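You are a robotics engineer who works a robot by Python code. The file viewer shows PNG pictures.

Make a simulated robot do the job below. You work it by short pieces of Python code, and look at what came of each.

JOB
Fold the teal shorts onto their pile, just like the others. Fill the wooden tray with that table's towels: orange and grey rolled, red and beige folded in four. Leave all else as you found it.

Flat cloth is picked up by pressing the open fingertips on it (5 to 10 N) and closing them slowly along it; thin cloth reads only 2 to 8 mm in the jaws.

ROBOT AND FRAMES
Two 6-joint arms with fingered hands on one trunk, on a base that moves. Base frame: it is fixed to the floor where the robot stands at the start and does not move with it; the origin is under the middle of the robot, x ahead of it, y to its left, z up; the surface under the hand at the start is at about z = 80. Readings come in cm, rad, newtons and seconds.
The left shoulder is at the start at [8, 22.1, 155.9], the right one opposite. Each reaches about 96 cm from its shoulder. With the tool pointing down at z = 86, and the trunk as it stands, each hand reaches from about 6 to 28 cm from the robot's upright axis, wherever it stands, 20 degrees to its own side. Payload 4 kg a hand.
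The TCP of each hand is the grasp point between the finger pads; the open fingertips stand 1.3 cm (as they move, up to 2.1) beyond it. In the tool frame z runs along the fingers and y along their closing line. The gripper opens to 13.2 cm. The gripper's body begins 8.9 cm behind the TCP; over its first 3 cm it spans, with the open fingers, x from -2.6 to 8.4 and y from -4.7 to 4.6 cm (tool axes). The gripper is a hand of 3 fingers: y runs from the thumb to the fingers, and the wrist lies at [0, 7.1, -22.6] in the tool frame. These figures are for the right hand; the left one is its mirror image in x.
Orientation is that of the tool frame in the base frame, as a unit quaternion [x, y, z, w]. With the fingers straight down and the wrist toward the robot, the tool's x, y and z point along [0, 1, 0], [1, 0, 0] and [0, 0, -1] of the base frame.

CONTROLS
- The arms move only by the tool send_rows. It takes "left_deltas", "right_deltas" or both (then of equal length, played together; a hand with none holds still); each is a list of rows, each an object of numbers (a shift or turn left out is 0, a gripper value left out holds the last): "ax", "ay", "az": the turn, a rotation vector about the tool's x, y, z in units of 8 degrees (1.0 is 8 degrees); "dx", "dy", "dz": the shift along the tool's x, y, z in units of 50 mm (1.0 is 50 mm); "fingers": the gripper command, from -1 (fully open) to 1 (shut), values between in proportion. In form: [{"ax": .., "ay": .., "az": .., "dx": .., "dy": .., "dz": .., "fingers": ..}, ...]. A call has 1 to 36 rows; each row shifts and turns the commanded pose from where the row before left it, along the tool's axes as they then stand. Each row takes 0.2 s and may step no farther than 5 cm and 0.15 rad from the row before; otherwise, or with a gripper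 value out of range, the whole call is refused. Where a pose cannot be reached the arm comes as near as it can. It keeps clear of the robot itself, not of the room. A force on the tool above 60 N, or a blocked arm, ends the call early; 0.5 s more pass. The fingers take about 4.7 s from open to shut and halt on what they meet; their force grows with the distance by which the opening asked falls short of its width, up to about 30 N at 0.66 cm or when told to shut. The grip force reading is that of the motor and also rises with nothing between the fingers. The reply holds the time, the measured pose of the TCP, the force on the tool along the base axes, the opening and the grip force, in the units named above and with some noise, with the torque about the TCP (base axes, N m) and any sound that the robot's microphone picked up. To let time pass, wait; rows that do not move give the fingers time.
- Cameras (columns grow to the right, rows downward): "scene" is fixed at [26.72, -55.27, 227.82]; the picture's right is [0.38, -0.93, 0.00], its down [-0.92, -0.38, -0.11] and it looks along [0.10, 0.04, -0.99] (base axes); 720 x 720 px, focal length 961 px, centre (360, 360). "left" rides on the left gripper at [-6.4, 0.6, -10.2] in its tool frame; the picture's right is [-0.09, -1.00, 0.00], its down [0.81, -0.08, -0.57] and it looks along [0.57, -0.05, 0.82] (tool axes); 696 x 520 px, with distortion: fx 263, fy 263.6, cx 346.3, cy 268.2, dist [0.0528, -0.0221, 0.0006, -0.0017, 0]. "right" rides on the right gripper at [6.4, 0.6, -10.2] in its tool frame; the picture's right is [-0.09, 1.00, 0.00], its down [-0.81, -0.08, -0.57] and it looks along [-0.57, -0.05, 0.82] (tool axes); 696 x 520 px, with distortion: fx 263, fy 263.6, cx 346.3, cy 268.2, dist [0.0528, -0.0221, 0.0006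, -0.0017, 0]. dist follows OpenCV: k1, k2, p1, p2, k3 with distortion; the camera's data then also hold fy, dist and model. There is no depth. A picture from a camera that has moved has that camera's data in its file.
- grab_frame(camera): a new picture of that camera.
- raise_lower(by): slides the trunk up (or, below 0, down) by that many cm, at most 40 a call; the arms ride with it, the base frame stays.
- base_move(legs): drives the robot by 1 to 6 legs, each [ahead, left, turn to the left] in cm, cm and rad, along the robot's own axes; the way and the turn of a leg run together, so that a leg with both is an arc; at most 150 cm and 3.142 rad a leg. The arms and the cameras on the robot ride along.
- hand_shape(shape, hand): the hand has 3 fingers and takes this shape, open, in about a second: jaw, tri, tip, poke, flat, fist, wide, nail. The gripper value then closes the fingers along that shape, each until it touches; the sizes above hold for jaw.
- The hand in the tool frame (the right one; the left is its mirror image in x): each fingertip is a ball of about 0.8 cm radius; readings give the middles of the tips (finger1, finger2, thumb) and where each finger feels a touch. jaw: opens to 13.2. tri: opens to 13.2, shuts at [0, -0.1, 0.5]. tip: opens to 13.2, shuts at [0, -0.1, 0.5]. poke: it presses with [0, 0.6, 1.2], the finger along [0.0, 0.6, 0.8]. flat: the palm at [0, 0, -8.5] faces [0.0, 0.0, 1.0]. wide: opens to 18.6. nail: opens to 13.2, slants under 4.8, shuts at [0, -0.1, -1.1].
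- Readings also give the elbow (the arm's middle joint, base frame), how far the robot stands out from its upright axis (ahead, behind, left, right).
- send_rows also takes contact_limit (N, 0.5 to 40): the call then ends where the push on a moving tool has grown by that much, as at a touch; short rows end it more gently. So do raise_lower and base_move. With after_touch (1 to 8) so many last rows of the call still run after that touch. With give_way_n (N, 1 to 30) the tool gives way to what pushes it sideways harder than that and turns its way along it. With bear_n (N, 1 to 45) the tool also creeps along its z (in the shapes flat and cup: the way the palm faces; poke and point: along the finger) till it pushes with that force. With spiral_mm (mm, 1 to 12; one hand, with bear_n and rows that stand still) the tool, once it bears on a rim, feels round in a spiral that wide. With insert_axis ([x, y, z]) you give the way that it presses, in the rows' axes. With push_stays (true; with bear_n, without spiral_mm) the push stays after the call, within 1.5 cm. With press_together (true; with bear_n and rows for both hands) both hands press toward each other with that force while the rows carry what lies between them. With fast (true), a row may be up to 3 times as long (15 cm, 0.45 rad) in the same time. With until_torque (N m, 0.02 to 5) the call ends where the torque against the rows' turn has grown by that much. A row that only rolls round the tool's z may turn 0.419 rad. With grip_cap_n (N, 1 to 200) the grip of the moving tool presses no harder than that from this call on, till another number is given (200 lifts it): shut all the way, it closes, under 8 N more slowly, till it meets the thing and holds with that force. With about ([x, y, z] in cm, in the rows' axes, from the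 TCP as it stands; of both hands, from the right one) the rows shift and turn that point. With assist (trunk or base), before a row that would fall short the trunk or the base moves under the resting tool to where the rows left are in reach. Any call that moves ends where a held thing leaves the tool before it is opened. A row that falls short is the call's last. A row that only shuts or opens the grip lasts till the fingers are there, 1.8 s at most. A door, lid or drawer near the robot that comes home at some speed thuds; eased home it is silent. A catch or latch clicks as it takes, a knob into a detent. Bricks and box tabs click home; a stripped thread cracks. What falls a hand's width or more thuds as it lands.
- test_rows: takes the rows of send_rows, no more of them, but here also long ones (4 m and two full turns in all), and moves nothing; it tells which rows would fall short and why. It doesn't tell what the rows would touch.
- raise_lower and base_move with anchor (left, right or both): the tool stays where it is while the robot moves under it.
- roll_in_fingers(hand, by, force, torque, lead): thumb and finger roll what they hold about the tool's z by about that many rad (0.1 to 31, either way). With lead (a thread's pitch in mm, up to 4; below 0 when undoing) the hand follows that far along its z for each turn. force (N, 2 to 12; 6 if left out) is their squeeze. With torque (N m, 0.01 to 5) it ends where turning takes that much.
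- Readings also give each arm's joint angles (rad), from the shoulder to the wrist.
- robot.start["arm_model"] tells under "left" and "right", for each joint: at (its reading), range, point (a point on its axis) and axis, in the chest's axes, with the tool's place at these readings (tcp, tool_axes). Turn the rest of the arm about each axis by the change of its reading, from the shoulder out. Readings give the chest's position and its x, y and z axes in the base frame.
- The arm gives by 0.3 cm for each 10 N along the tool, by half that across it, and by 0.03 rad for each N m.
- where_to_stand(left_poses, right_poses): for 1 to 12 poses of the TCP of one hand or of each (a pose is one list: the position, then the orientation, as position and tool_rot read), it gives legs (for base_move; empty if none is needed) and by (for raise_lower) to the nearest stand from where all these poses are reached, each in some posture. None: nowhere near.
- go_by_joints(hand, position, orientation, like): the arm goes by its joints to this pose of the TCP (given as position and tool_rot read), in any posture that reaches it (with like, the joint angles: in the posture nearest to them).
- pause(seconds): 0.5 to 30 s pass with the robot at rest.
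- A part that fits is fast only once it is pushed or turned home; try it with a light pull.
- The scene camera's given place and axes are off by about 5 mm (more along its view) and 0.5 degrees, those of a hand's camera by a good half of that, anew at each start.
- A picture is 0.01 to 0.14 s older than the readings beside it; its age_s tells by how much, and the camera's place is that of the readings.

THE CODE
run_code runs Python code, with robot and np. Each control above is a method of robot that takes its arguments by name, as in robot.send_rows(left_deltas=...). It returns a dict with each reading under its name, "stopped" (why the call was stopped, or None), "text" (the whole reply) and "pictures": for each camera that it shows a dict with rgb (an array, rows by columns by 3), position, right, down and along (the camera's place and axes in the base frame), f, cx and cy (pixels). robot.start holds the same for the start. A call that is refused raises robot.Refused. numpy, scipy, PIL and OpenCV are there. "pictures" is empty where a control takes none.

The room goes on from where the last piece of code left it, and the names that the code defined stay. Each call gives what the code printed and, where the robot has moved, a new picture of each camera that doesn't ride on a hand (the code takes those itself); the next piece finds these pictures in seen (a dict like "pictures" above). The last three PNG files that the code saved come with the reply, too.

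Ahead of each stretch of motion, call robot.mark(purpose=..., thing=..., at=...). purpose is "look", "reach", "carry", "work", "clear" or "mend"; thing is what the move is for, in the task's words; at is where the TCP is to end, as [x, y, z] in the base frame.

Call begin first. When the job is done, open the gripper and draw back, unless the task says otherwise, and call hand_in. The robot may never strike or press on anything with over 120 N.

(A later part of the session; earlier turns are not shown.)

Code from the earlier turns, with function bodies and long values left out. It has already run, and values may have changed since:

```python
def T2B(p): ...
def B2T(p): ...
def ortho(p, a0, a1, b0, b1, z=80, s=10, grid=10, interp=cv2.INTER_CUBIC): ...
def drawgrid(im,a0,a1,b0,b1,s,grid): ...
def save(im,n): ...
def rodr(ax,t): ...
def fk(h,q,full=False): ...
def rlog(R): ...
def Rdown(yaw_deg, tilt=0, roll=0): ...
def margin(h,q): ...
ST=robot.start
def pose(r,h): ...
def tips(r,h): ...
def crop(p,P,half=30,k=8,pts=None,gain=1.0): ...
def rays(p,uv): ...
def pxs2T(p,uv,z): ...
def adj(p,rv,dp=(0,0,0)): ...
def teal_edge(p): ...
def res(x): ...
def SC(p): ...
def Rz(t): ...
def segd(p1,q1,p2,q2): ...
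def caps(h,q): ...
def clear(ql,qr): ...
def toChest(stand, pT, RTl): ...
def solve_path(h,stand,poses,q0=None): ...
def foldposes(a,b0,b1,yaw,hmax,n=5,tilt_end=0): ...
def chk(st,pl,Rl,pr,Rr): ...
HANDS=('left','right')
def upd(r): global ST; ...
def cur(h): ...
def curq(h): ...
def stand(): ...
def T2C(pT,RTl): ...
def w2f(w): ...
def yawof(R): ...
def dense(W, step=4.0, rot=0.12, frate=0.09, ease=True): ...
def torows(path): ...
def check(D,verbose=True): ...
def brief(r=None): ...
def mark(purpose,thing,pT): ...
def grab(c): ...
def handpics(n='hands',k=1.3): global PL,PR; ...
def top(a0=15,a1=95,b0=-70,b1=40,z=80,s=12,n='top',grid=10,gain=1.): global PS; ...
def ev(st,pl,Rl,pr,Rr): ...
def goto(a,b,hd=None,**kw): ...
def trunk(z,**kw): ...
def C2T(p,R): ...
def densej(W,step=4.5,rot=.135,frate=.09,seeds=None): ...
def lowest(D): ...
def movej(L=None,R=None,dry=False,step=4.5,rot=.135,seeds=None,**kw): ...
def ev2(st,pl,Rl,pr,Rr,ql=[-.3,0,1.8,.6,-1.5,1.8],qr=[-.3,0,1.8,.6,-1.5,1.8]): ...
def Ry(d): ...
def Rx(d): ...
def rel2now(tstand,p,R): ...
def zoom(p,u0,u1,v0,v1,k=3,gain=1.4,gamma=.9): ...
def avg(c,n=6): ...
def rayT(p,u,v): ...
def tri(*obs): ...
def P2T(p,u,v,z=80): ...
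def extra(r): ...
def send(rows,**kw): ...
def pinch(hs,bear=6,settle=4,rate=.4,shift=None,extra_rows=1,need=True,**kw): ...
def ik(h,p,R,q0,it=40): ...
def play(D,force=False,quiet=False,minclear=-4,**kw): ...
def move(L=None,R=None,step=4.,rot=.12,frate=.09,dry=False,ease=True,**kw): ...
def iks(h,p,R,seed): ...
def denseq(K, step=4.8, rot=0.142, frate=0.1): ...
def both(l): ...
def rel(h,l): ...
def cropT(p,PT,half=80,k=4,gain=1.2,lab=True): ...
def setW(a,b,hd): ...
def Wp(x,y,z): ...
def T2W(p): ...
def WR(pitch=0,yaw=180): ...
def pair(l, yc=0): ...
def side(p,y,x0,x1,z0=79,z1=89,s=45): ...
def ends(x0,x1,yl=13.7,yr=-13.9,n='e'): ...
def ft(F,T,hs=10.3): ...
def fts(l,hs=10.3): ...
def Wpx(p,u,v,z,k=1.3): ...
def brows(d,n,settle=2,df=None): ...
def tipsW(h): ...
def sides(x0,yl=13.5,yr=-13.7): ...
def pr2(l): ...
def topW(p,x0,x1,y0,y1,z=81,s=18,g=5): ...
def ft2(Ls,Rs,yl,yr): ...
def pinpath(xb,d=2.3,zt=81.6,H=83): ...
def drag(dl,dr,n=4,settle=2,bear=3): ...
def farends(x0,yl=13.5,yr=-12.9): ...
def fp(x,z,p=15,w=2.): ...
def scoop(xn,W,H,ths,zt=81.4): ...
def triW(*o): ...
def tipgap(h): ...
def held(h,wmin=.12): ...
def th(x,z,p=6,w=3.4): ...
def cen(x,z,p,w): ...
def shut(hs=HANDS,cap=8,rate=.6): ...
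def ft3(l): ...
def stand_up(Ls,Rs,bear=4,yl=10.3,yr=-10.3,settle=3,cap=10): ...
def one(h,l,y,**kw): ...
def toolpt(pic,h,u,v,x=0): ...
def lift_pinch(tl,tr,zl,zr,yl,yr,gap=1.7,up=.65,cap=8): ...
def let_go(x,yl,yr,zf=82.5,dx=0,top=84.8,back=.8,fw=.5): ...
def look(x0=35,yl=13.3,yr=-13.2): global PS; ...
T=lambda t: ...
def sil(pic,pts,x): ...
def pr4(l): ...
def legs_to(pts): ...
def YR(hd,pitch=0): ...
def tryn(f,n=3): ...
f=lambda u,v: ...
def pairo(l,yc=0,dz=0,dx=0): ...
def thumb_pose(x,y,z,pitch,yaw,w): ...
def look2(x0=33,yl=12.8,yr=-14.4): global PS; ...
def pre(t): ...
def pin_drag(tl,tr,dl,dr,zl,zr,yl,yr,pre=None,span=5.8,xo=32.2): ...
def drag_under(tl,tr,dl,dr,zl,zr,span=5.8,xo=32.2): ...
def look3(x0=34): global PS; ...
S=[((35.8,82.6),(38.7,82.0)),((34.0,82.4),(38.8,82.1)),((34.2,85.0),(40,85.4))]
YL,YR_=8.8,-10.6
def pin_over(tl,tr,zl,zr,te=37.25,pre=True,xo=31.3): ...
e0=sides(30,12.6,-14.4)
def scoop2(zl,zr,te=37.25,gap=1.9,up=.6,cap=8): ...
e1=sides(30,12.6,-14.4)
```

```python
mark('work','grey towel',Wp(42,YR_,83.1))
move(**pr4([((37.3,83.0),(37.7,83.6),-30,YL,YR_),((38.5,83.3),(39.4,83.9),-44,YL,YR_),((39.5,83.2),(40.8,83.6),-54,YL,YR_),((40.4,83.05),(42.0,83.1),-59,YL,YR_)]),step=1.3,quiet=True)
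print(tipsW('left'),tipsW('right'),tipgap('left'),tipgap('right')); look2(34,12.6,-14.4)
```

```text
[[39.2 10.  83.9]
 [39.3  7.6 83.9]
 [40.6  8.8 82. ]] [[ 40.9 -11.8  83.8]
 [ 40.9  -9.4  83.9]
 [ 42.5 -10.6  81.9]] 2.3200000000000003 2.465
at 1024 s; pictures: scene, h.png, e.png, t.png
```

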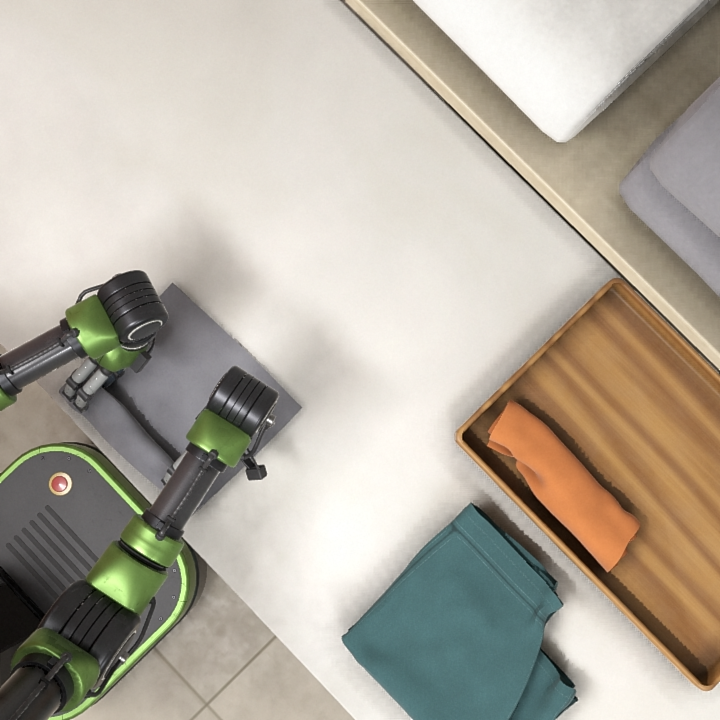

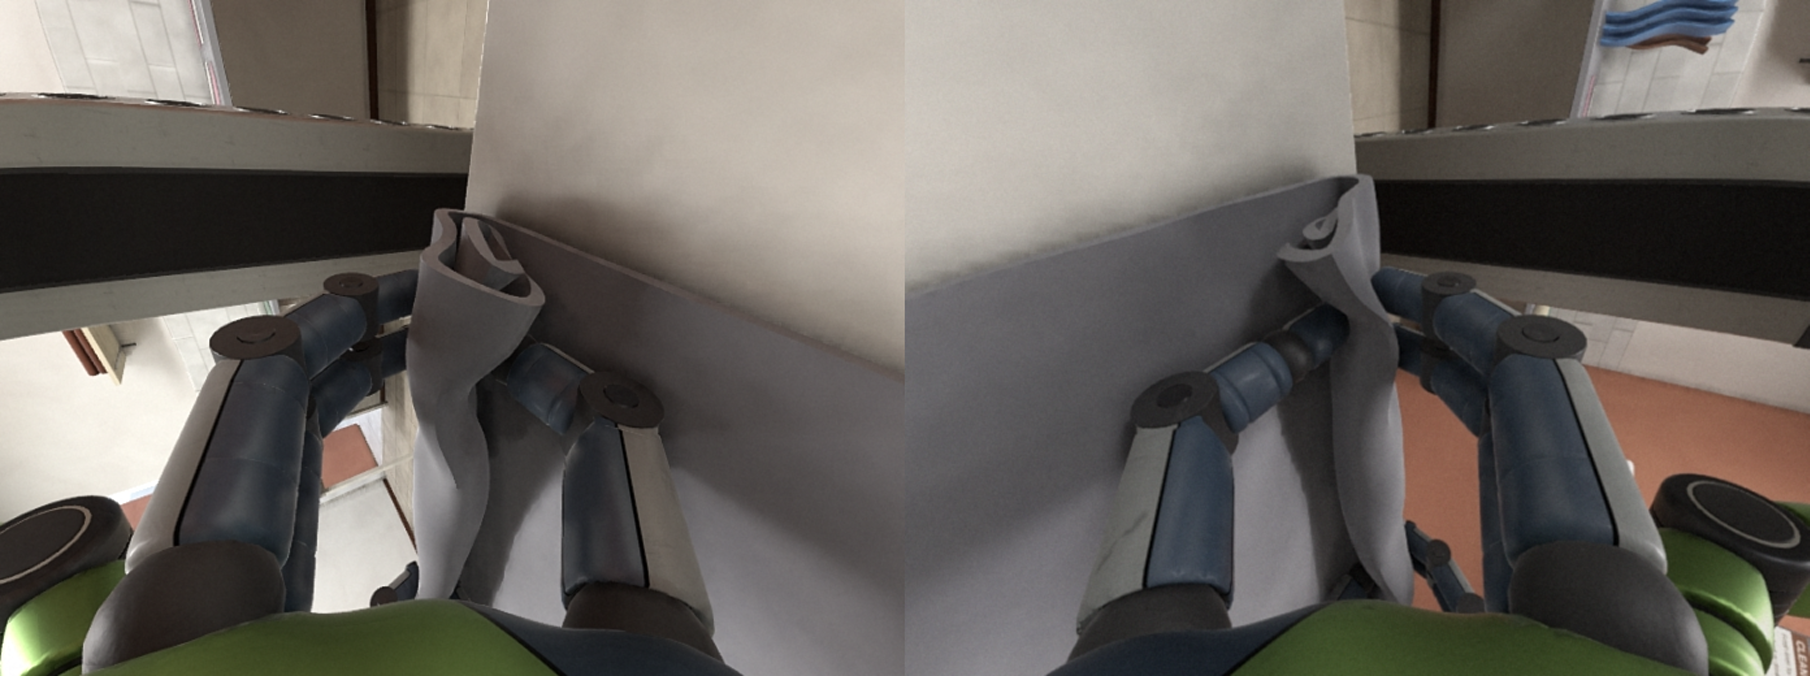

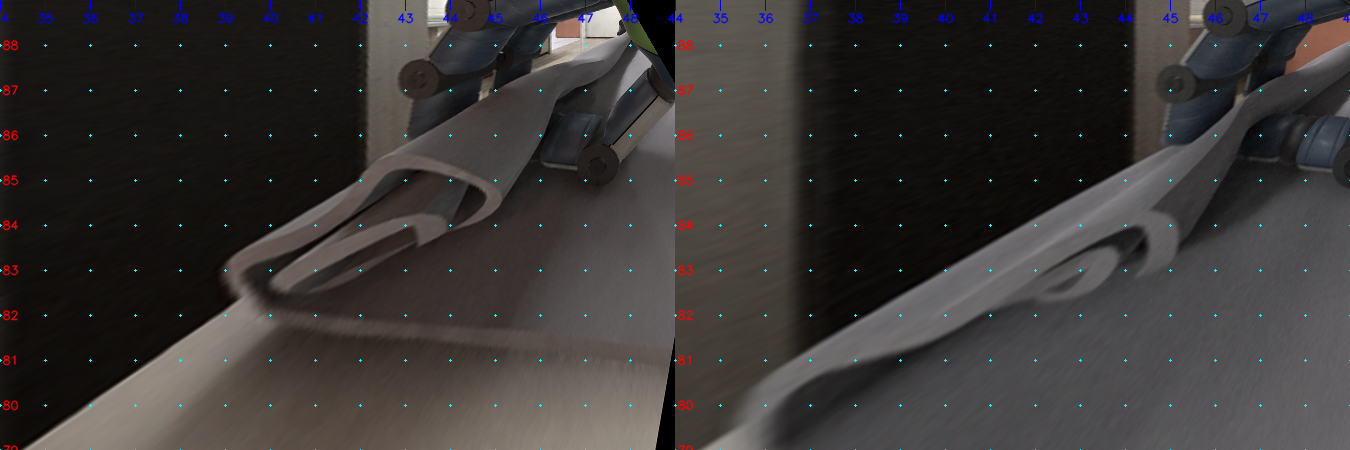

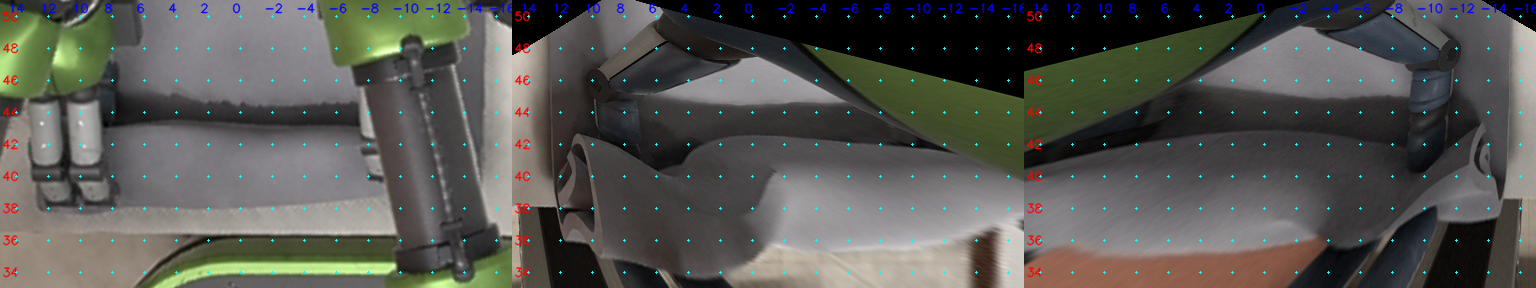

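```python
def thumb_out(xl,xr,zf=82.45,ol=5.3,or_=4.4,fw=1.2):
    S=lambda x,o:[((x-.6,83.7),(x+1.4,81.8)),((x-.9+fw,zf+.45),(x+3.0,81.75)),((x-.6+fw,zf),(x+o,82.0))]
    tryn(lambda: move(**ft2(S(xl,ol),S(xr,or_),YL,YR_),step=1.4,quiet=True,frate=.08))
    print(tipsW('left'),tipsW('right'),ST['left_wrist_force'],ST['right_wrist_force'])
thumb_out(40.4,42.0,ol=5.6,or_=4.6)
look2(35,12.4,-14.4)
```

```text
[[41.1 10.1 82.4]
 [41.1  7.7 82.4]
 [46.1  8.8 82. ]] [[ 42.6 -11.8  82.5]
 [ 42.6  -9.4  82.5]
 [ 46.8 -10.6  82.1]] [-0.1, -0.3, 0.1] [-1.7, 0.6, 4.4]
at 1027 s; pictures: scene, h.png, e.png, t.png
```

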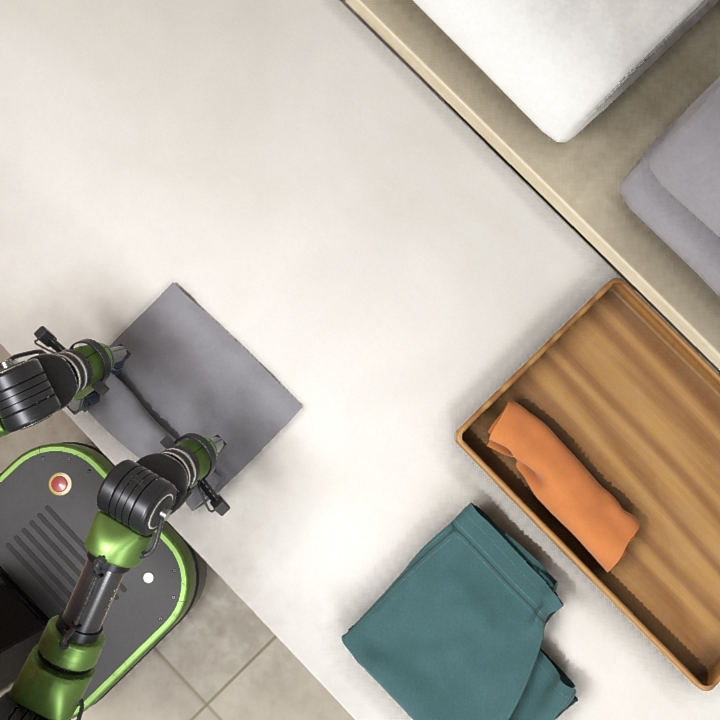

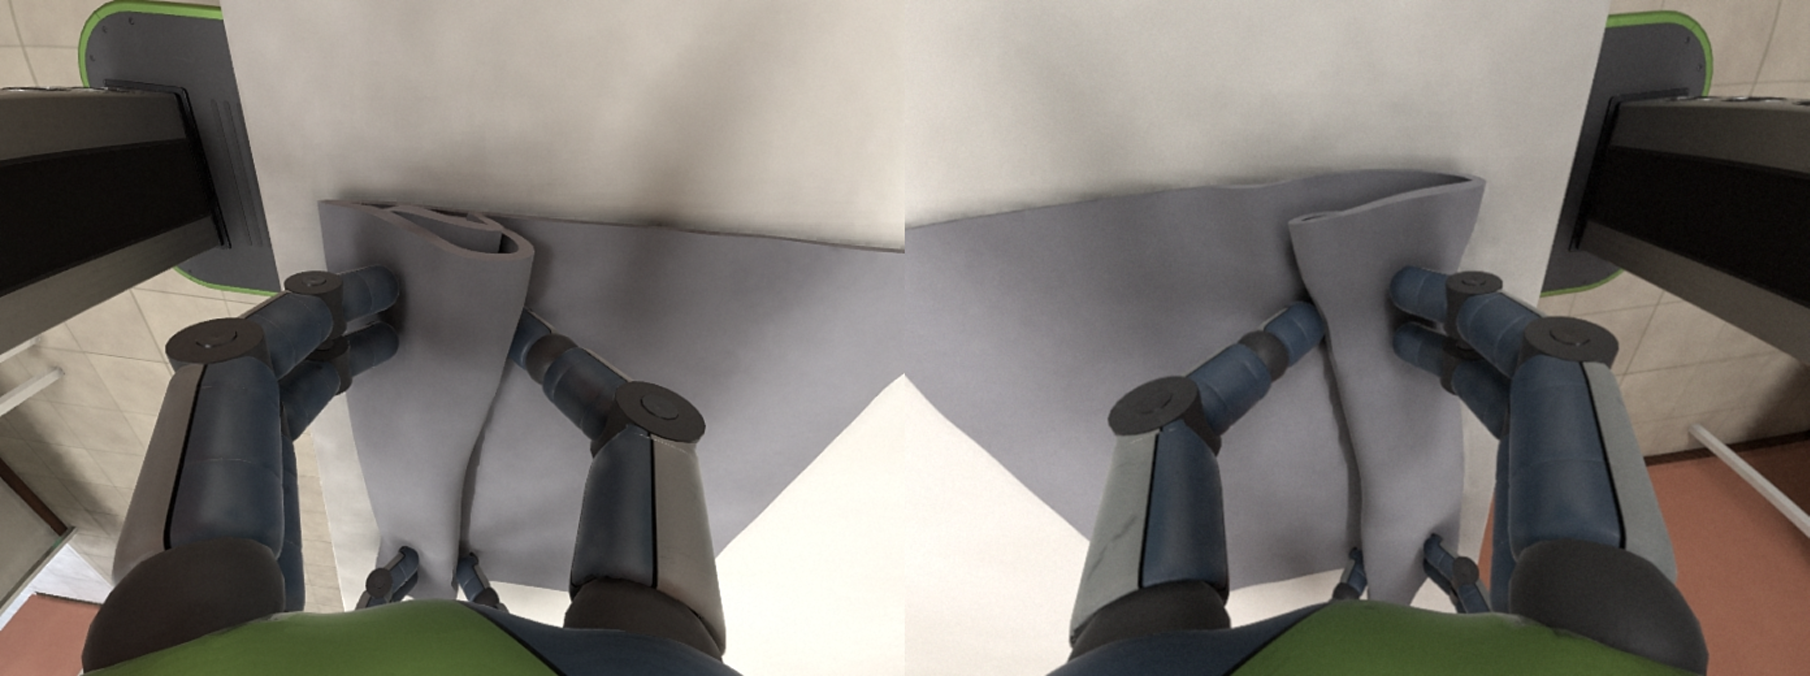

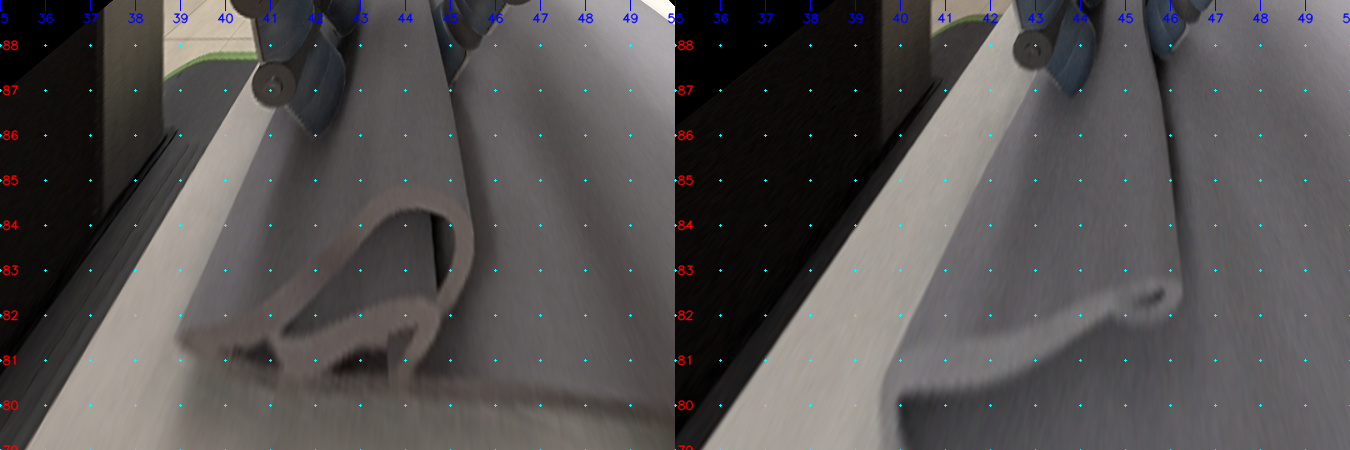

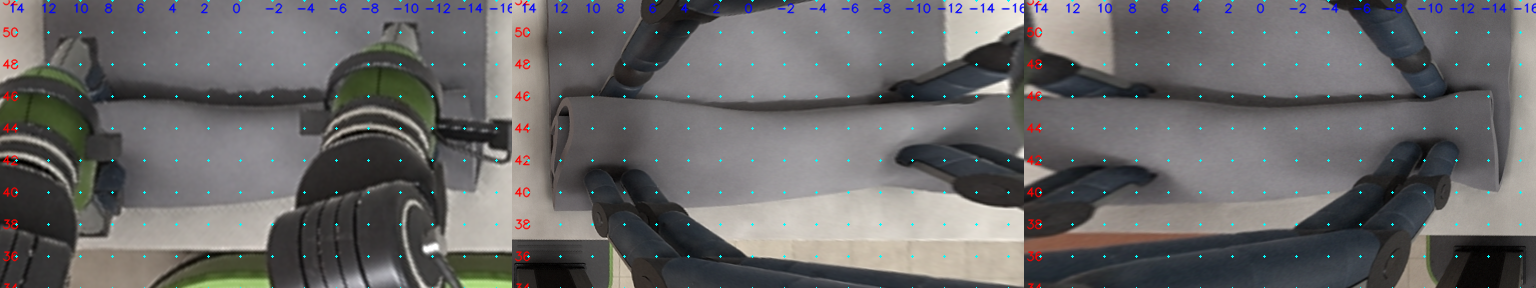

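```python
def walk_on(fl,fr,nl,nr,zf,z,d=1.9):
    S=lambda f,n:[((f,zf),(n+1.5,82.3)),((f,zf+.1),(n+1.2,84.9)),((f-.1,zf+.4),(n-d+.3,84.9)),((f-1.2,zf+1.9),(n-d,82.9)),((n-d-5.5,84.6),(n-d,z))]
    tryn(lambda: move(**ft2(S(fl,nl),S(fr,nr),YL,YR_),step=1.7,quiet=True))
    print(tipsW('left'),tipsW('right'),ST['left_wrist_force'],ST['right_wrist_force'])
mark('work','grey towel',Wp(35.5,YR_,80.6))
walk_on(41.0,42.6,45.7,46.1,82.45,81.85)
e0=sides(35,12.4,-14.4); handpics('h0')
pin_over(43.8,44.2,81.8,81.85,pre=False,xo=30.8)
e1=sides(30,12.4,-14.4); save(np.vstack([e0,e1]),'e'); PS=grab('scene'); save(topW(PS,30,66,-18,16,81,16,2),'t')
```

```text
[[38.4  9.9 84.8]
 [38.5  7.5 84.8]
 [44.   8.7 82.1]] [[ 38.7 -11.9  84.6]
 [ 38.7  -9.5  84.6]
 [ 44.8 -10.7  81.9]] [1.3, -0.1, 9.8] [0.9, -1.9, 5.8]
[[33.5 10.1 78.3]
 [33.5  7.7 78.4]
 [37.5  8.9 82.2]] [[ 33.4 -11.9  78.1]
 [ 33.4  -9.4  78.3]
 [ 37.4 -10.7  82.3]] [0.8, 0.7, 2.5] [-1.5, 0.1, 7.7]
at 1038 s; pictures: scene, h.png, e.png, t.png
```

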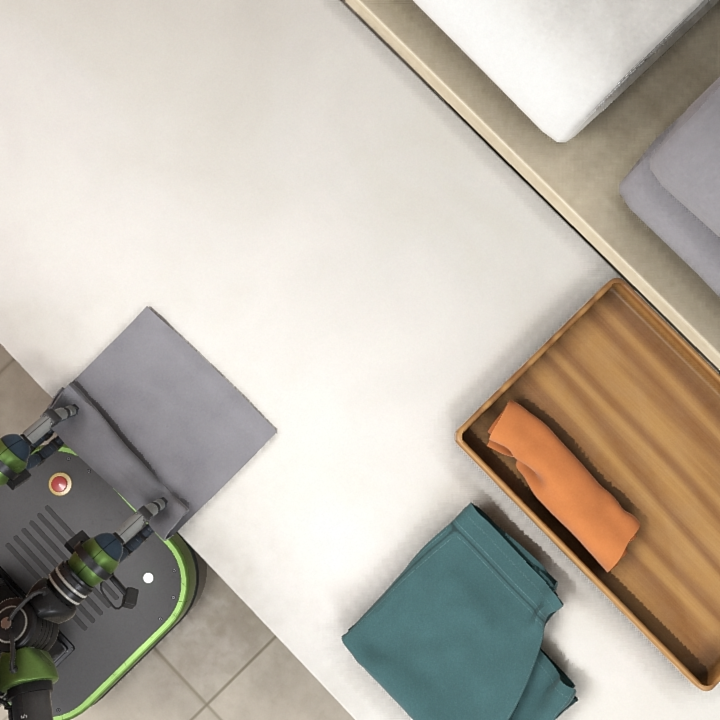

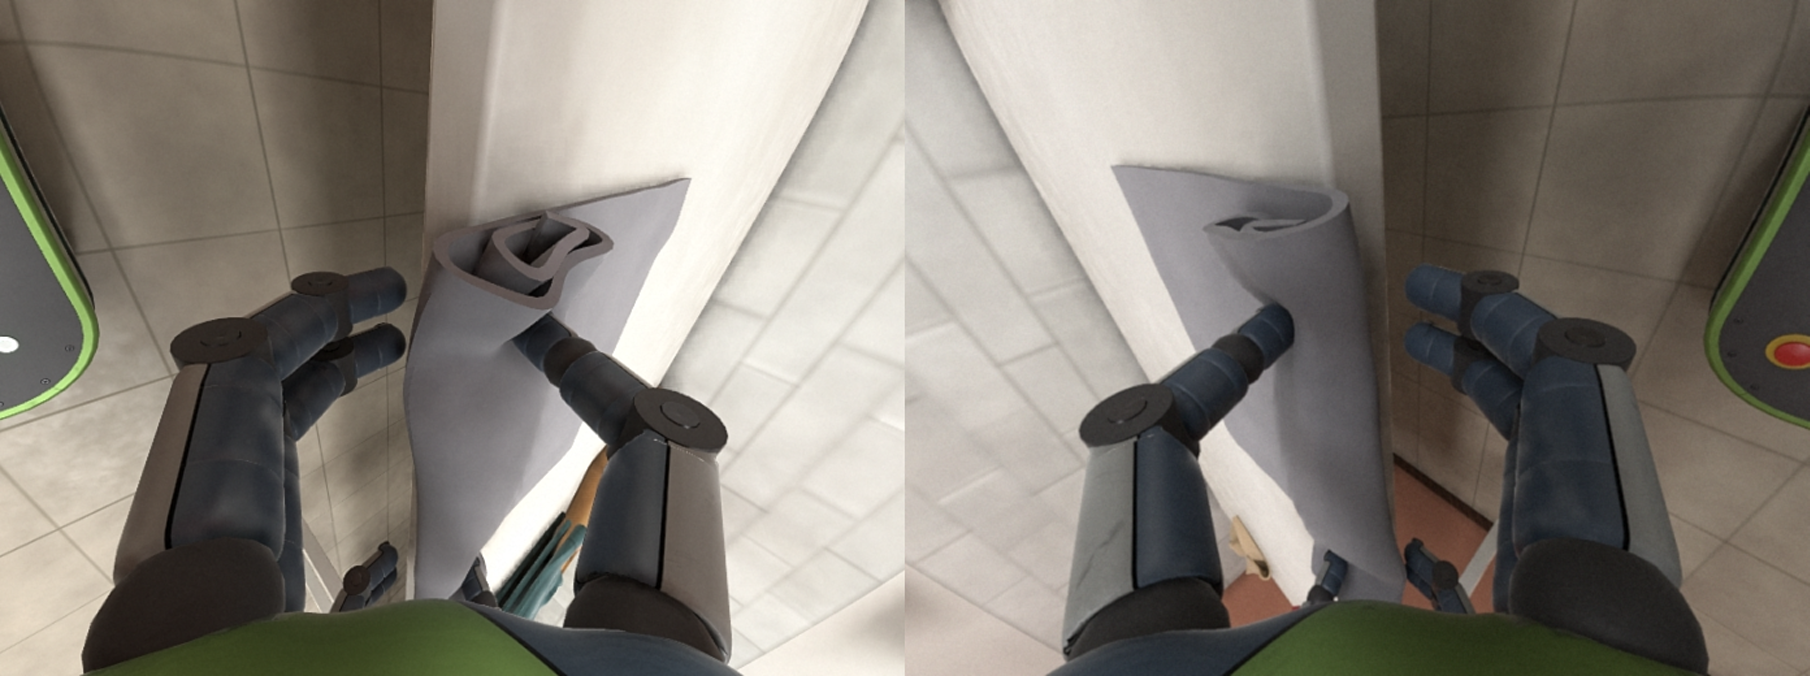

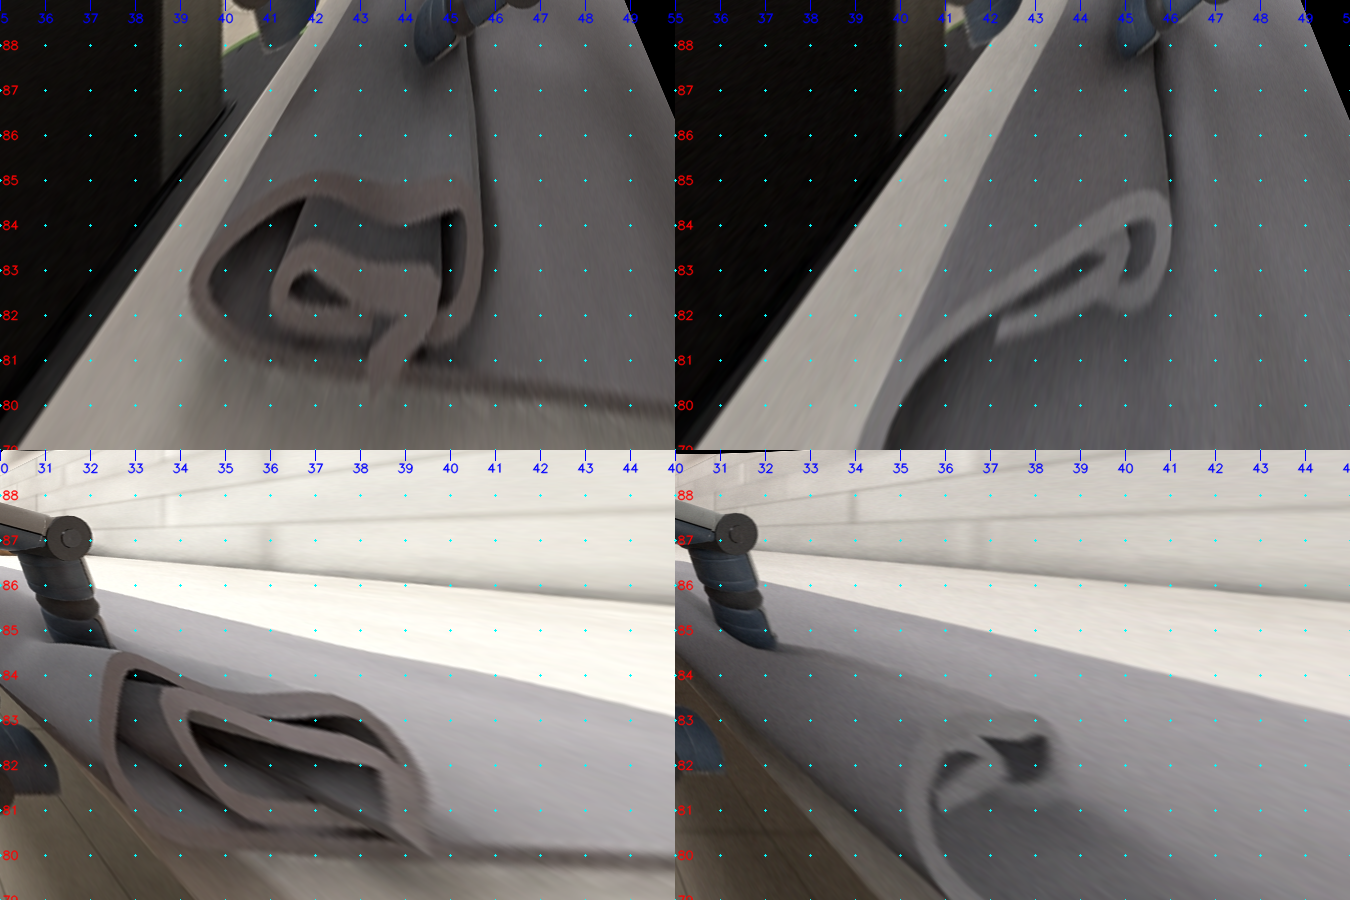

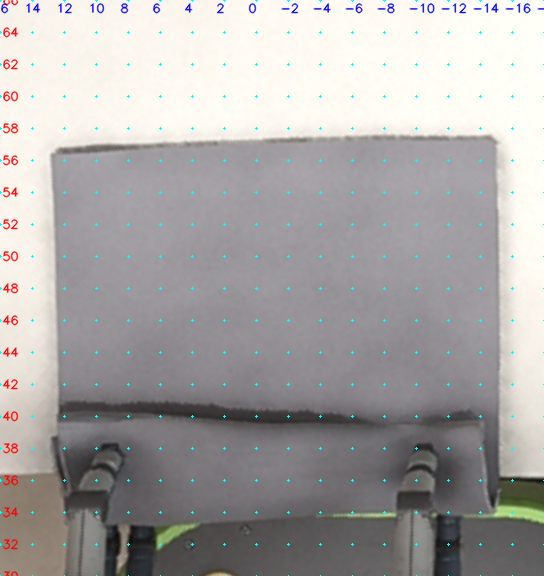

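```python
scoop2(81.95,82.0,gap=2.0)
handpics('h0')
def vault(xl,xr,z=83.15,zm=83.9):
    f=lambda x:[(37.7,83.6),(37.7+.4*(x-37.7),zm),(37.7+.72*(x-37.7),zm-.3),(x,z)]
    move(**pr4([(a,b,p,YL,YR_) for a,b,p in zip(f(xl),f(xr),(-30,-44,-54,-59))]),step=1.3,quiet=True)
    print(tipsW('left'),tipsW('right'),tipgap('left'),tipgap('right'))
mark('work','grey towel',Wp(41.6,YR_,83.1))
vault(41.6,41.6); look2(34,12.4,-14.4)
```

```text
L [19.1 -4.8 82.8] yaw 179 z [-0.28 -0.   -0.96] w 1.79 g 8.3 F [ 1.8 -0.9  6.1] tipz [82.8 82.7 82.4]
R [ 18.9 -24.   82.8] yaw -180 z [-0.29  0.   -0.96] w 1.68 g 7.7 F [ 1.1 -0.5  3.1] tipz [82.7 82.7 82.2]
t 1042.1 stand [-17.7 -13.6  -0.  139.9] stopped: None
[2.63, 2.84]
[[40.3 10.  84. ]
 [40.3  7.6 83.9]
 [41.9  8.9 81.9]] [[ 40.4 -11.8  84. ]
 [ 40.3  -9.4  84.1]
 [ 42.1 -10.6  81.8]] 2.565 2.8449999999999998
at 1045 s; pictures: scene, h.png, e.png, t.png
```

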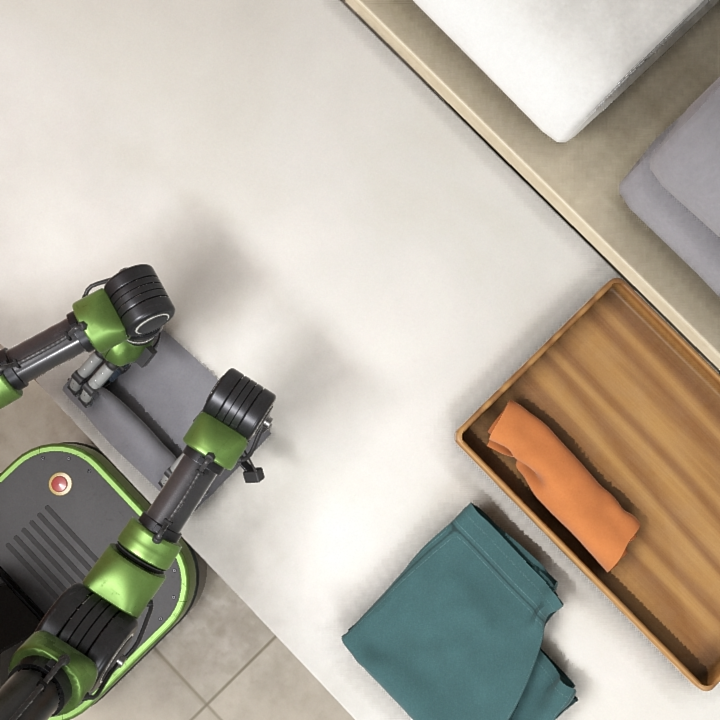

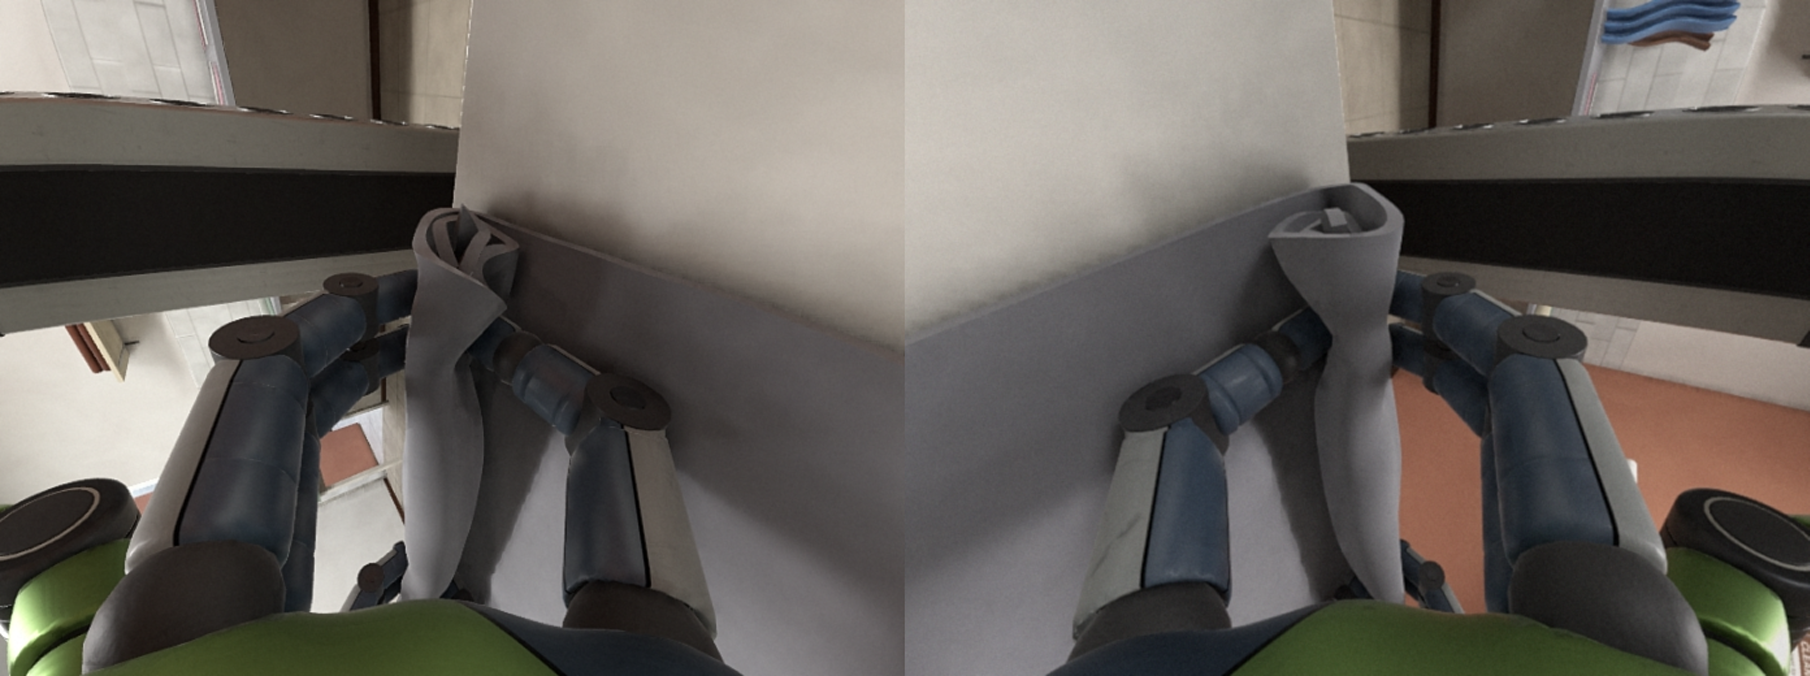

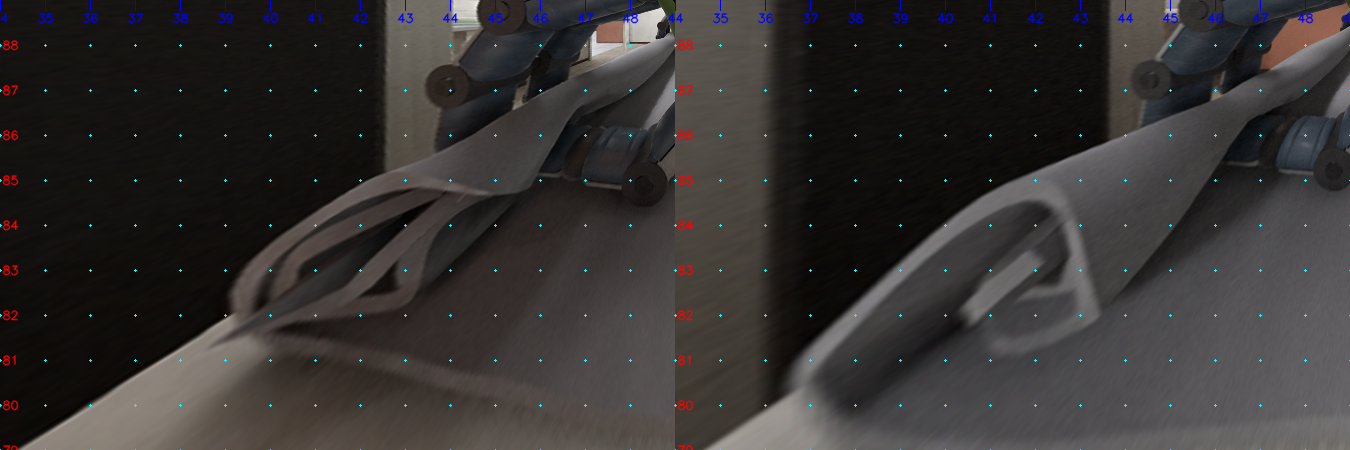

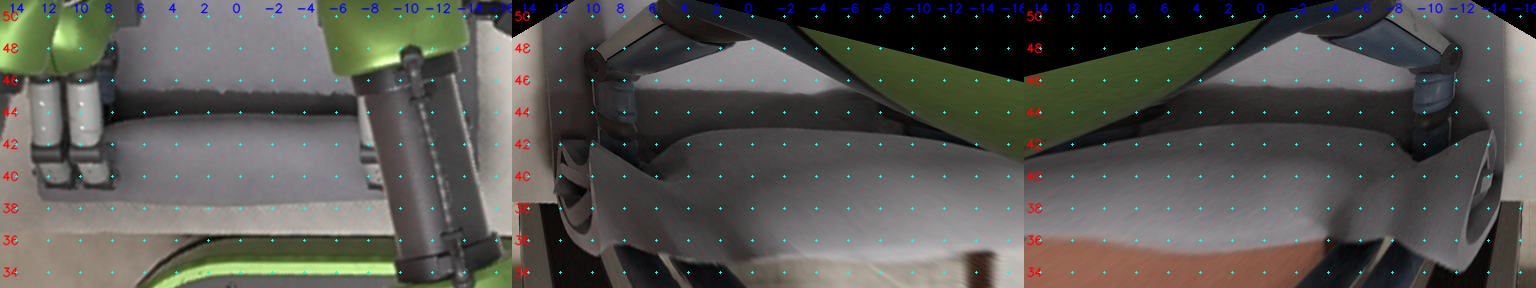

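```python
thumb_out(41.6,41.6,zf=82.7,ol=5.8,or_=5.8,fw=1.6)
look2(36,12.4,-14.4)
```

```text
[[42.3 10.1 82.7]
 [42.4  7.6 82.6]
 [47.4  8.9 82. ]] [[ 42.7 -11.8  82.7]
 [ 42.8  -9.4  82.7]
 [ 47.1 -10.5  82.1]] [-1.4, 0.5, 8.1] [-0.9, 0.3, 2.5]
at 1048 s; pictures: scene, h.png, e.png, t.png
```

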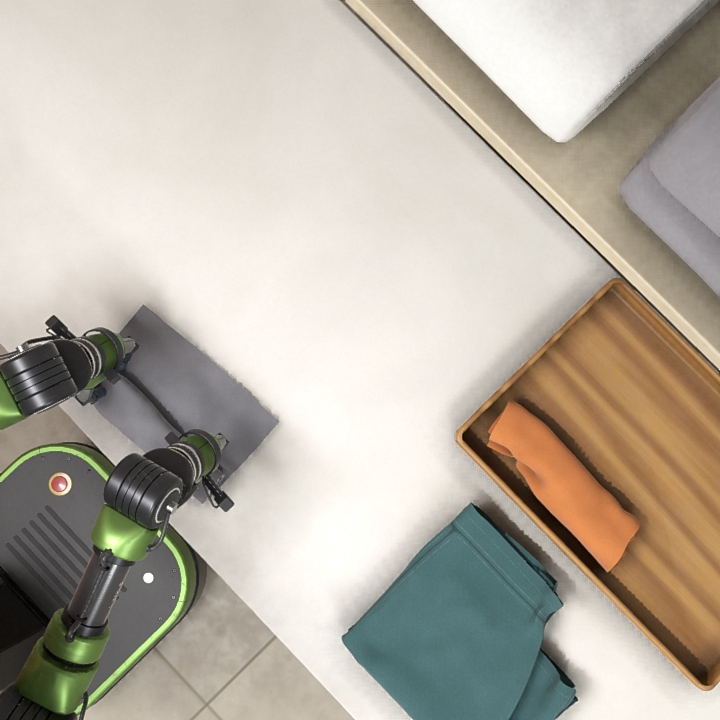

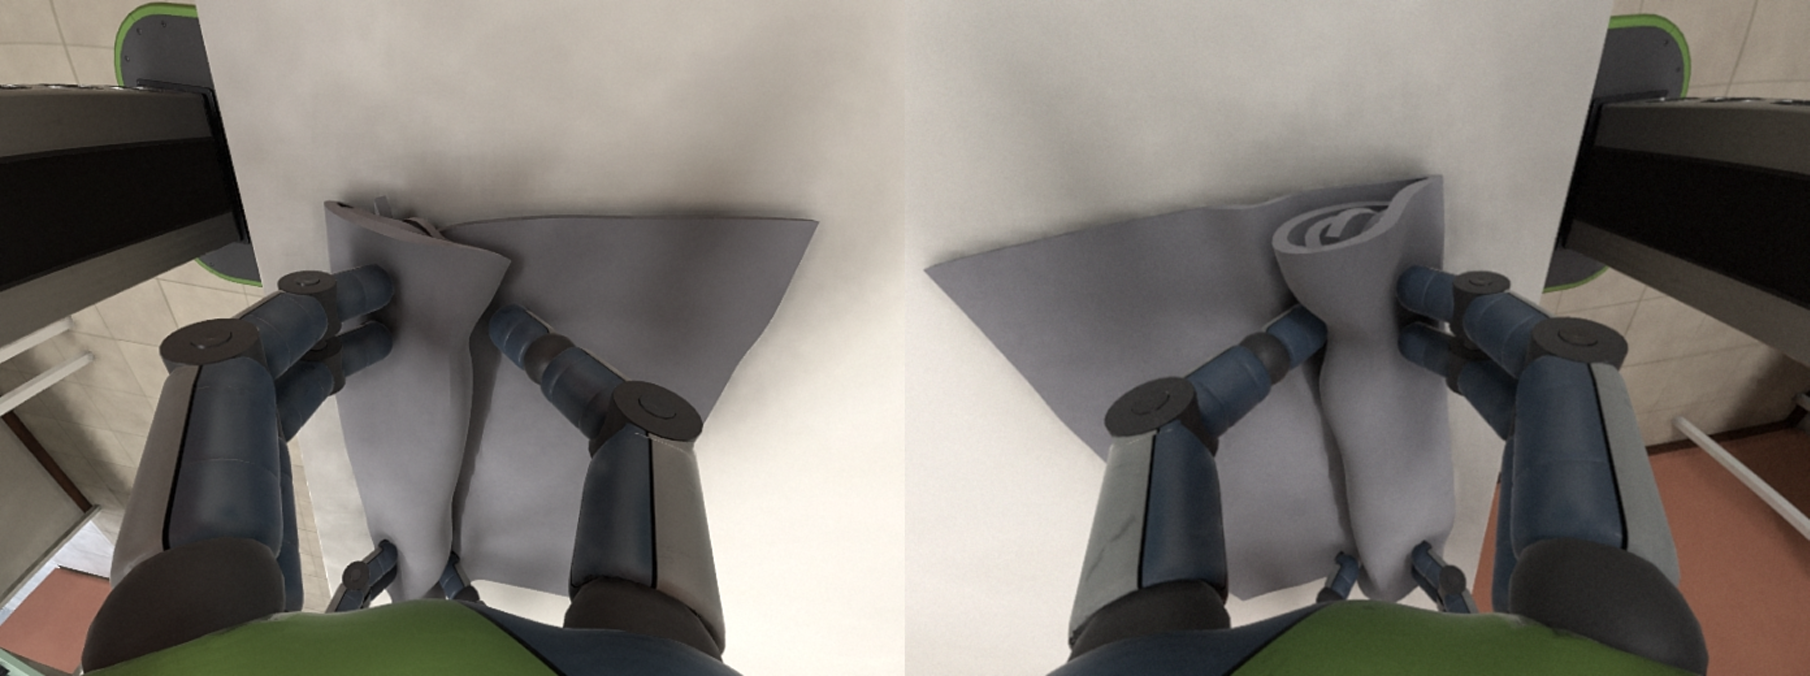

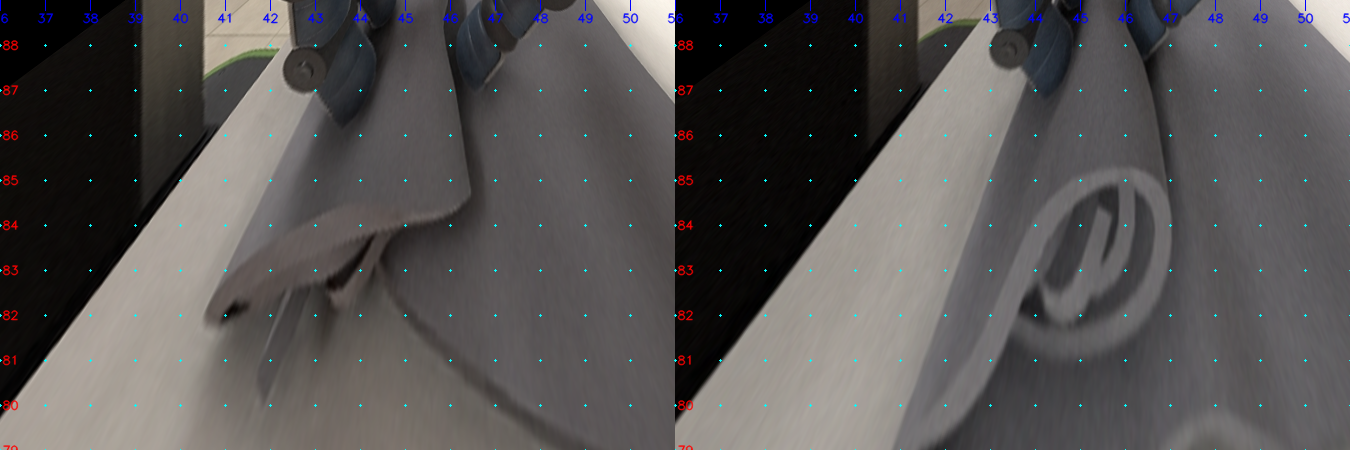

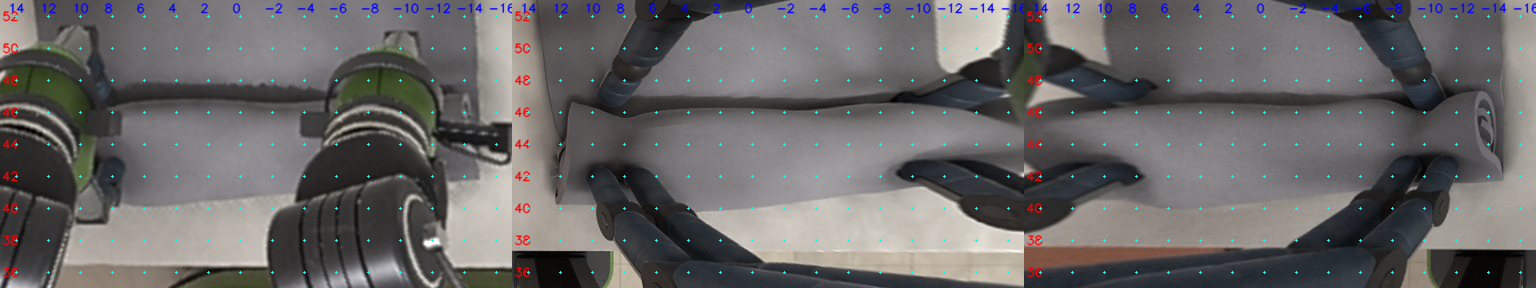

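```python
def walk_on(fl,fr,nl,nr,zf,z,d=1.9,top=85.8):
    S=lambda f,n:[((f,zf),(n+1.6,82.6)),((f,zf+.2),(n+1.3,top)),((f-.1,zf+.7),(n-d+.2,top)),((f-1.2,zf+2.1),(n-d,83.3)),((n-d-5.5,84.8),(n-d,z))]
    tryn(lambda: move(**ft2(S(fl,nl),S(fr,nr),YL,YR_),step=1.7,quiet=True))
    print(tipsW('left'),tipsW('right'),ST['left_wrist_force'],ST['right_wrist_force'])
mark('work','grey towel',Wp(35.5,YR_,80.6))
walk_on(42.4,42.7,46.1,46.7,82.7,82.15,d=1.9)
e0=sides(36,12.2,-14.0); handpics('h0')
pin_over(44.2,44.8,82.1,82.1,pre=False,xo=30.8)
e1=sides(30,12.2,-14.0); save(np.vstack([e0,e1]),'e'); PS=grab('scene'); save(topW(PS,30,60,-18,16,81,16,2),'t')
```

```text
[[38.9 10.1 84.6]
 [38.9  7.7 84.7]
 [44.7  8.8 82.2]] [[ 39.5 -11.8  85. ]
 [ 39.5  -9.4  85. ]
 [ 45.3 -10.6  82.5]] [1.6, -1.4, 8.5] [0.8, -2.8, 10.1]
[[33.4 10.  78.2]
 [33.4  7.7 78.2]
 [37.5  8.8 82.7]] [[ 33.6 -11.8  78.2]
 [ 33.5  -9.4  78.2]
 [ 37.4 -10.6  82.6]] [0.0, 1.0, 2.0] [-2.3, 0.5, 7.1]
at 1059 s; pictures: scene, h.png, e.png, t.png
```

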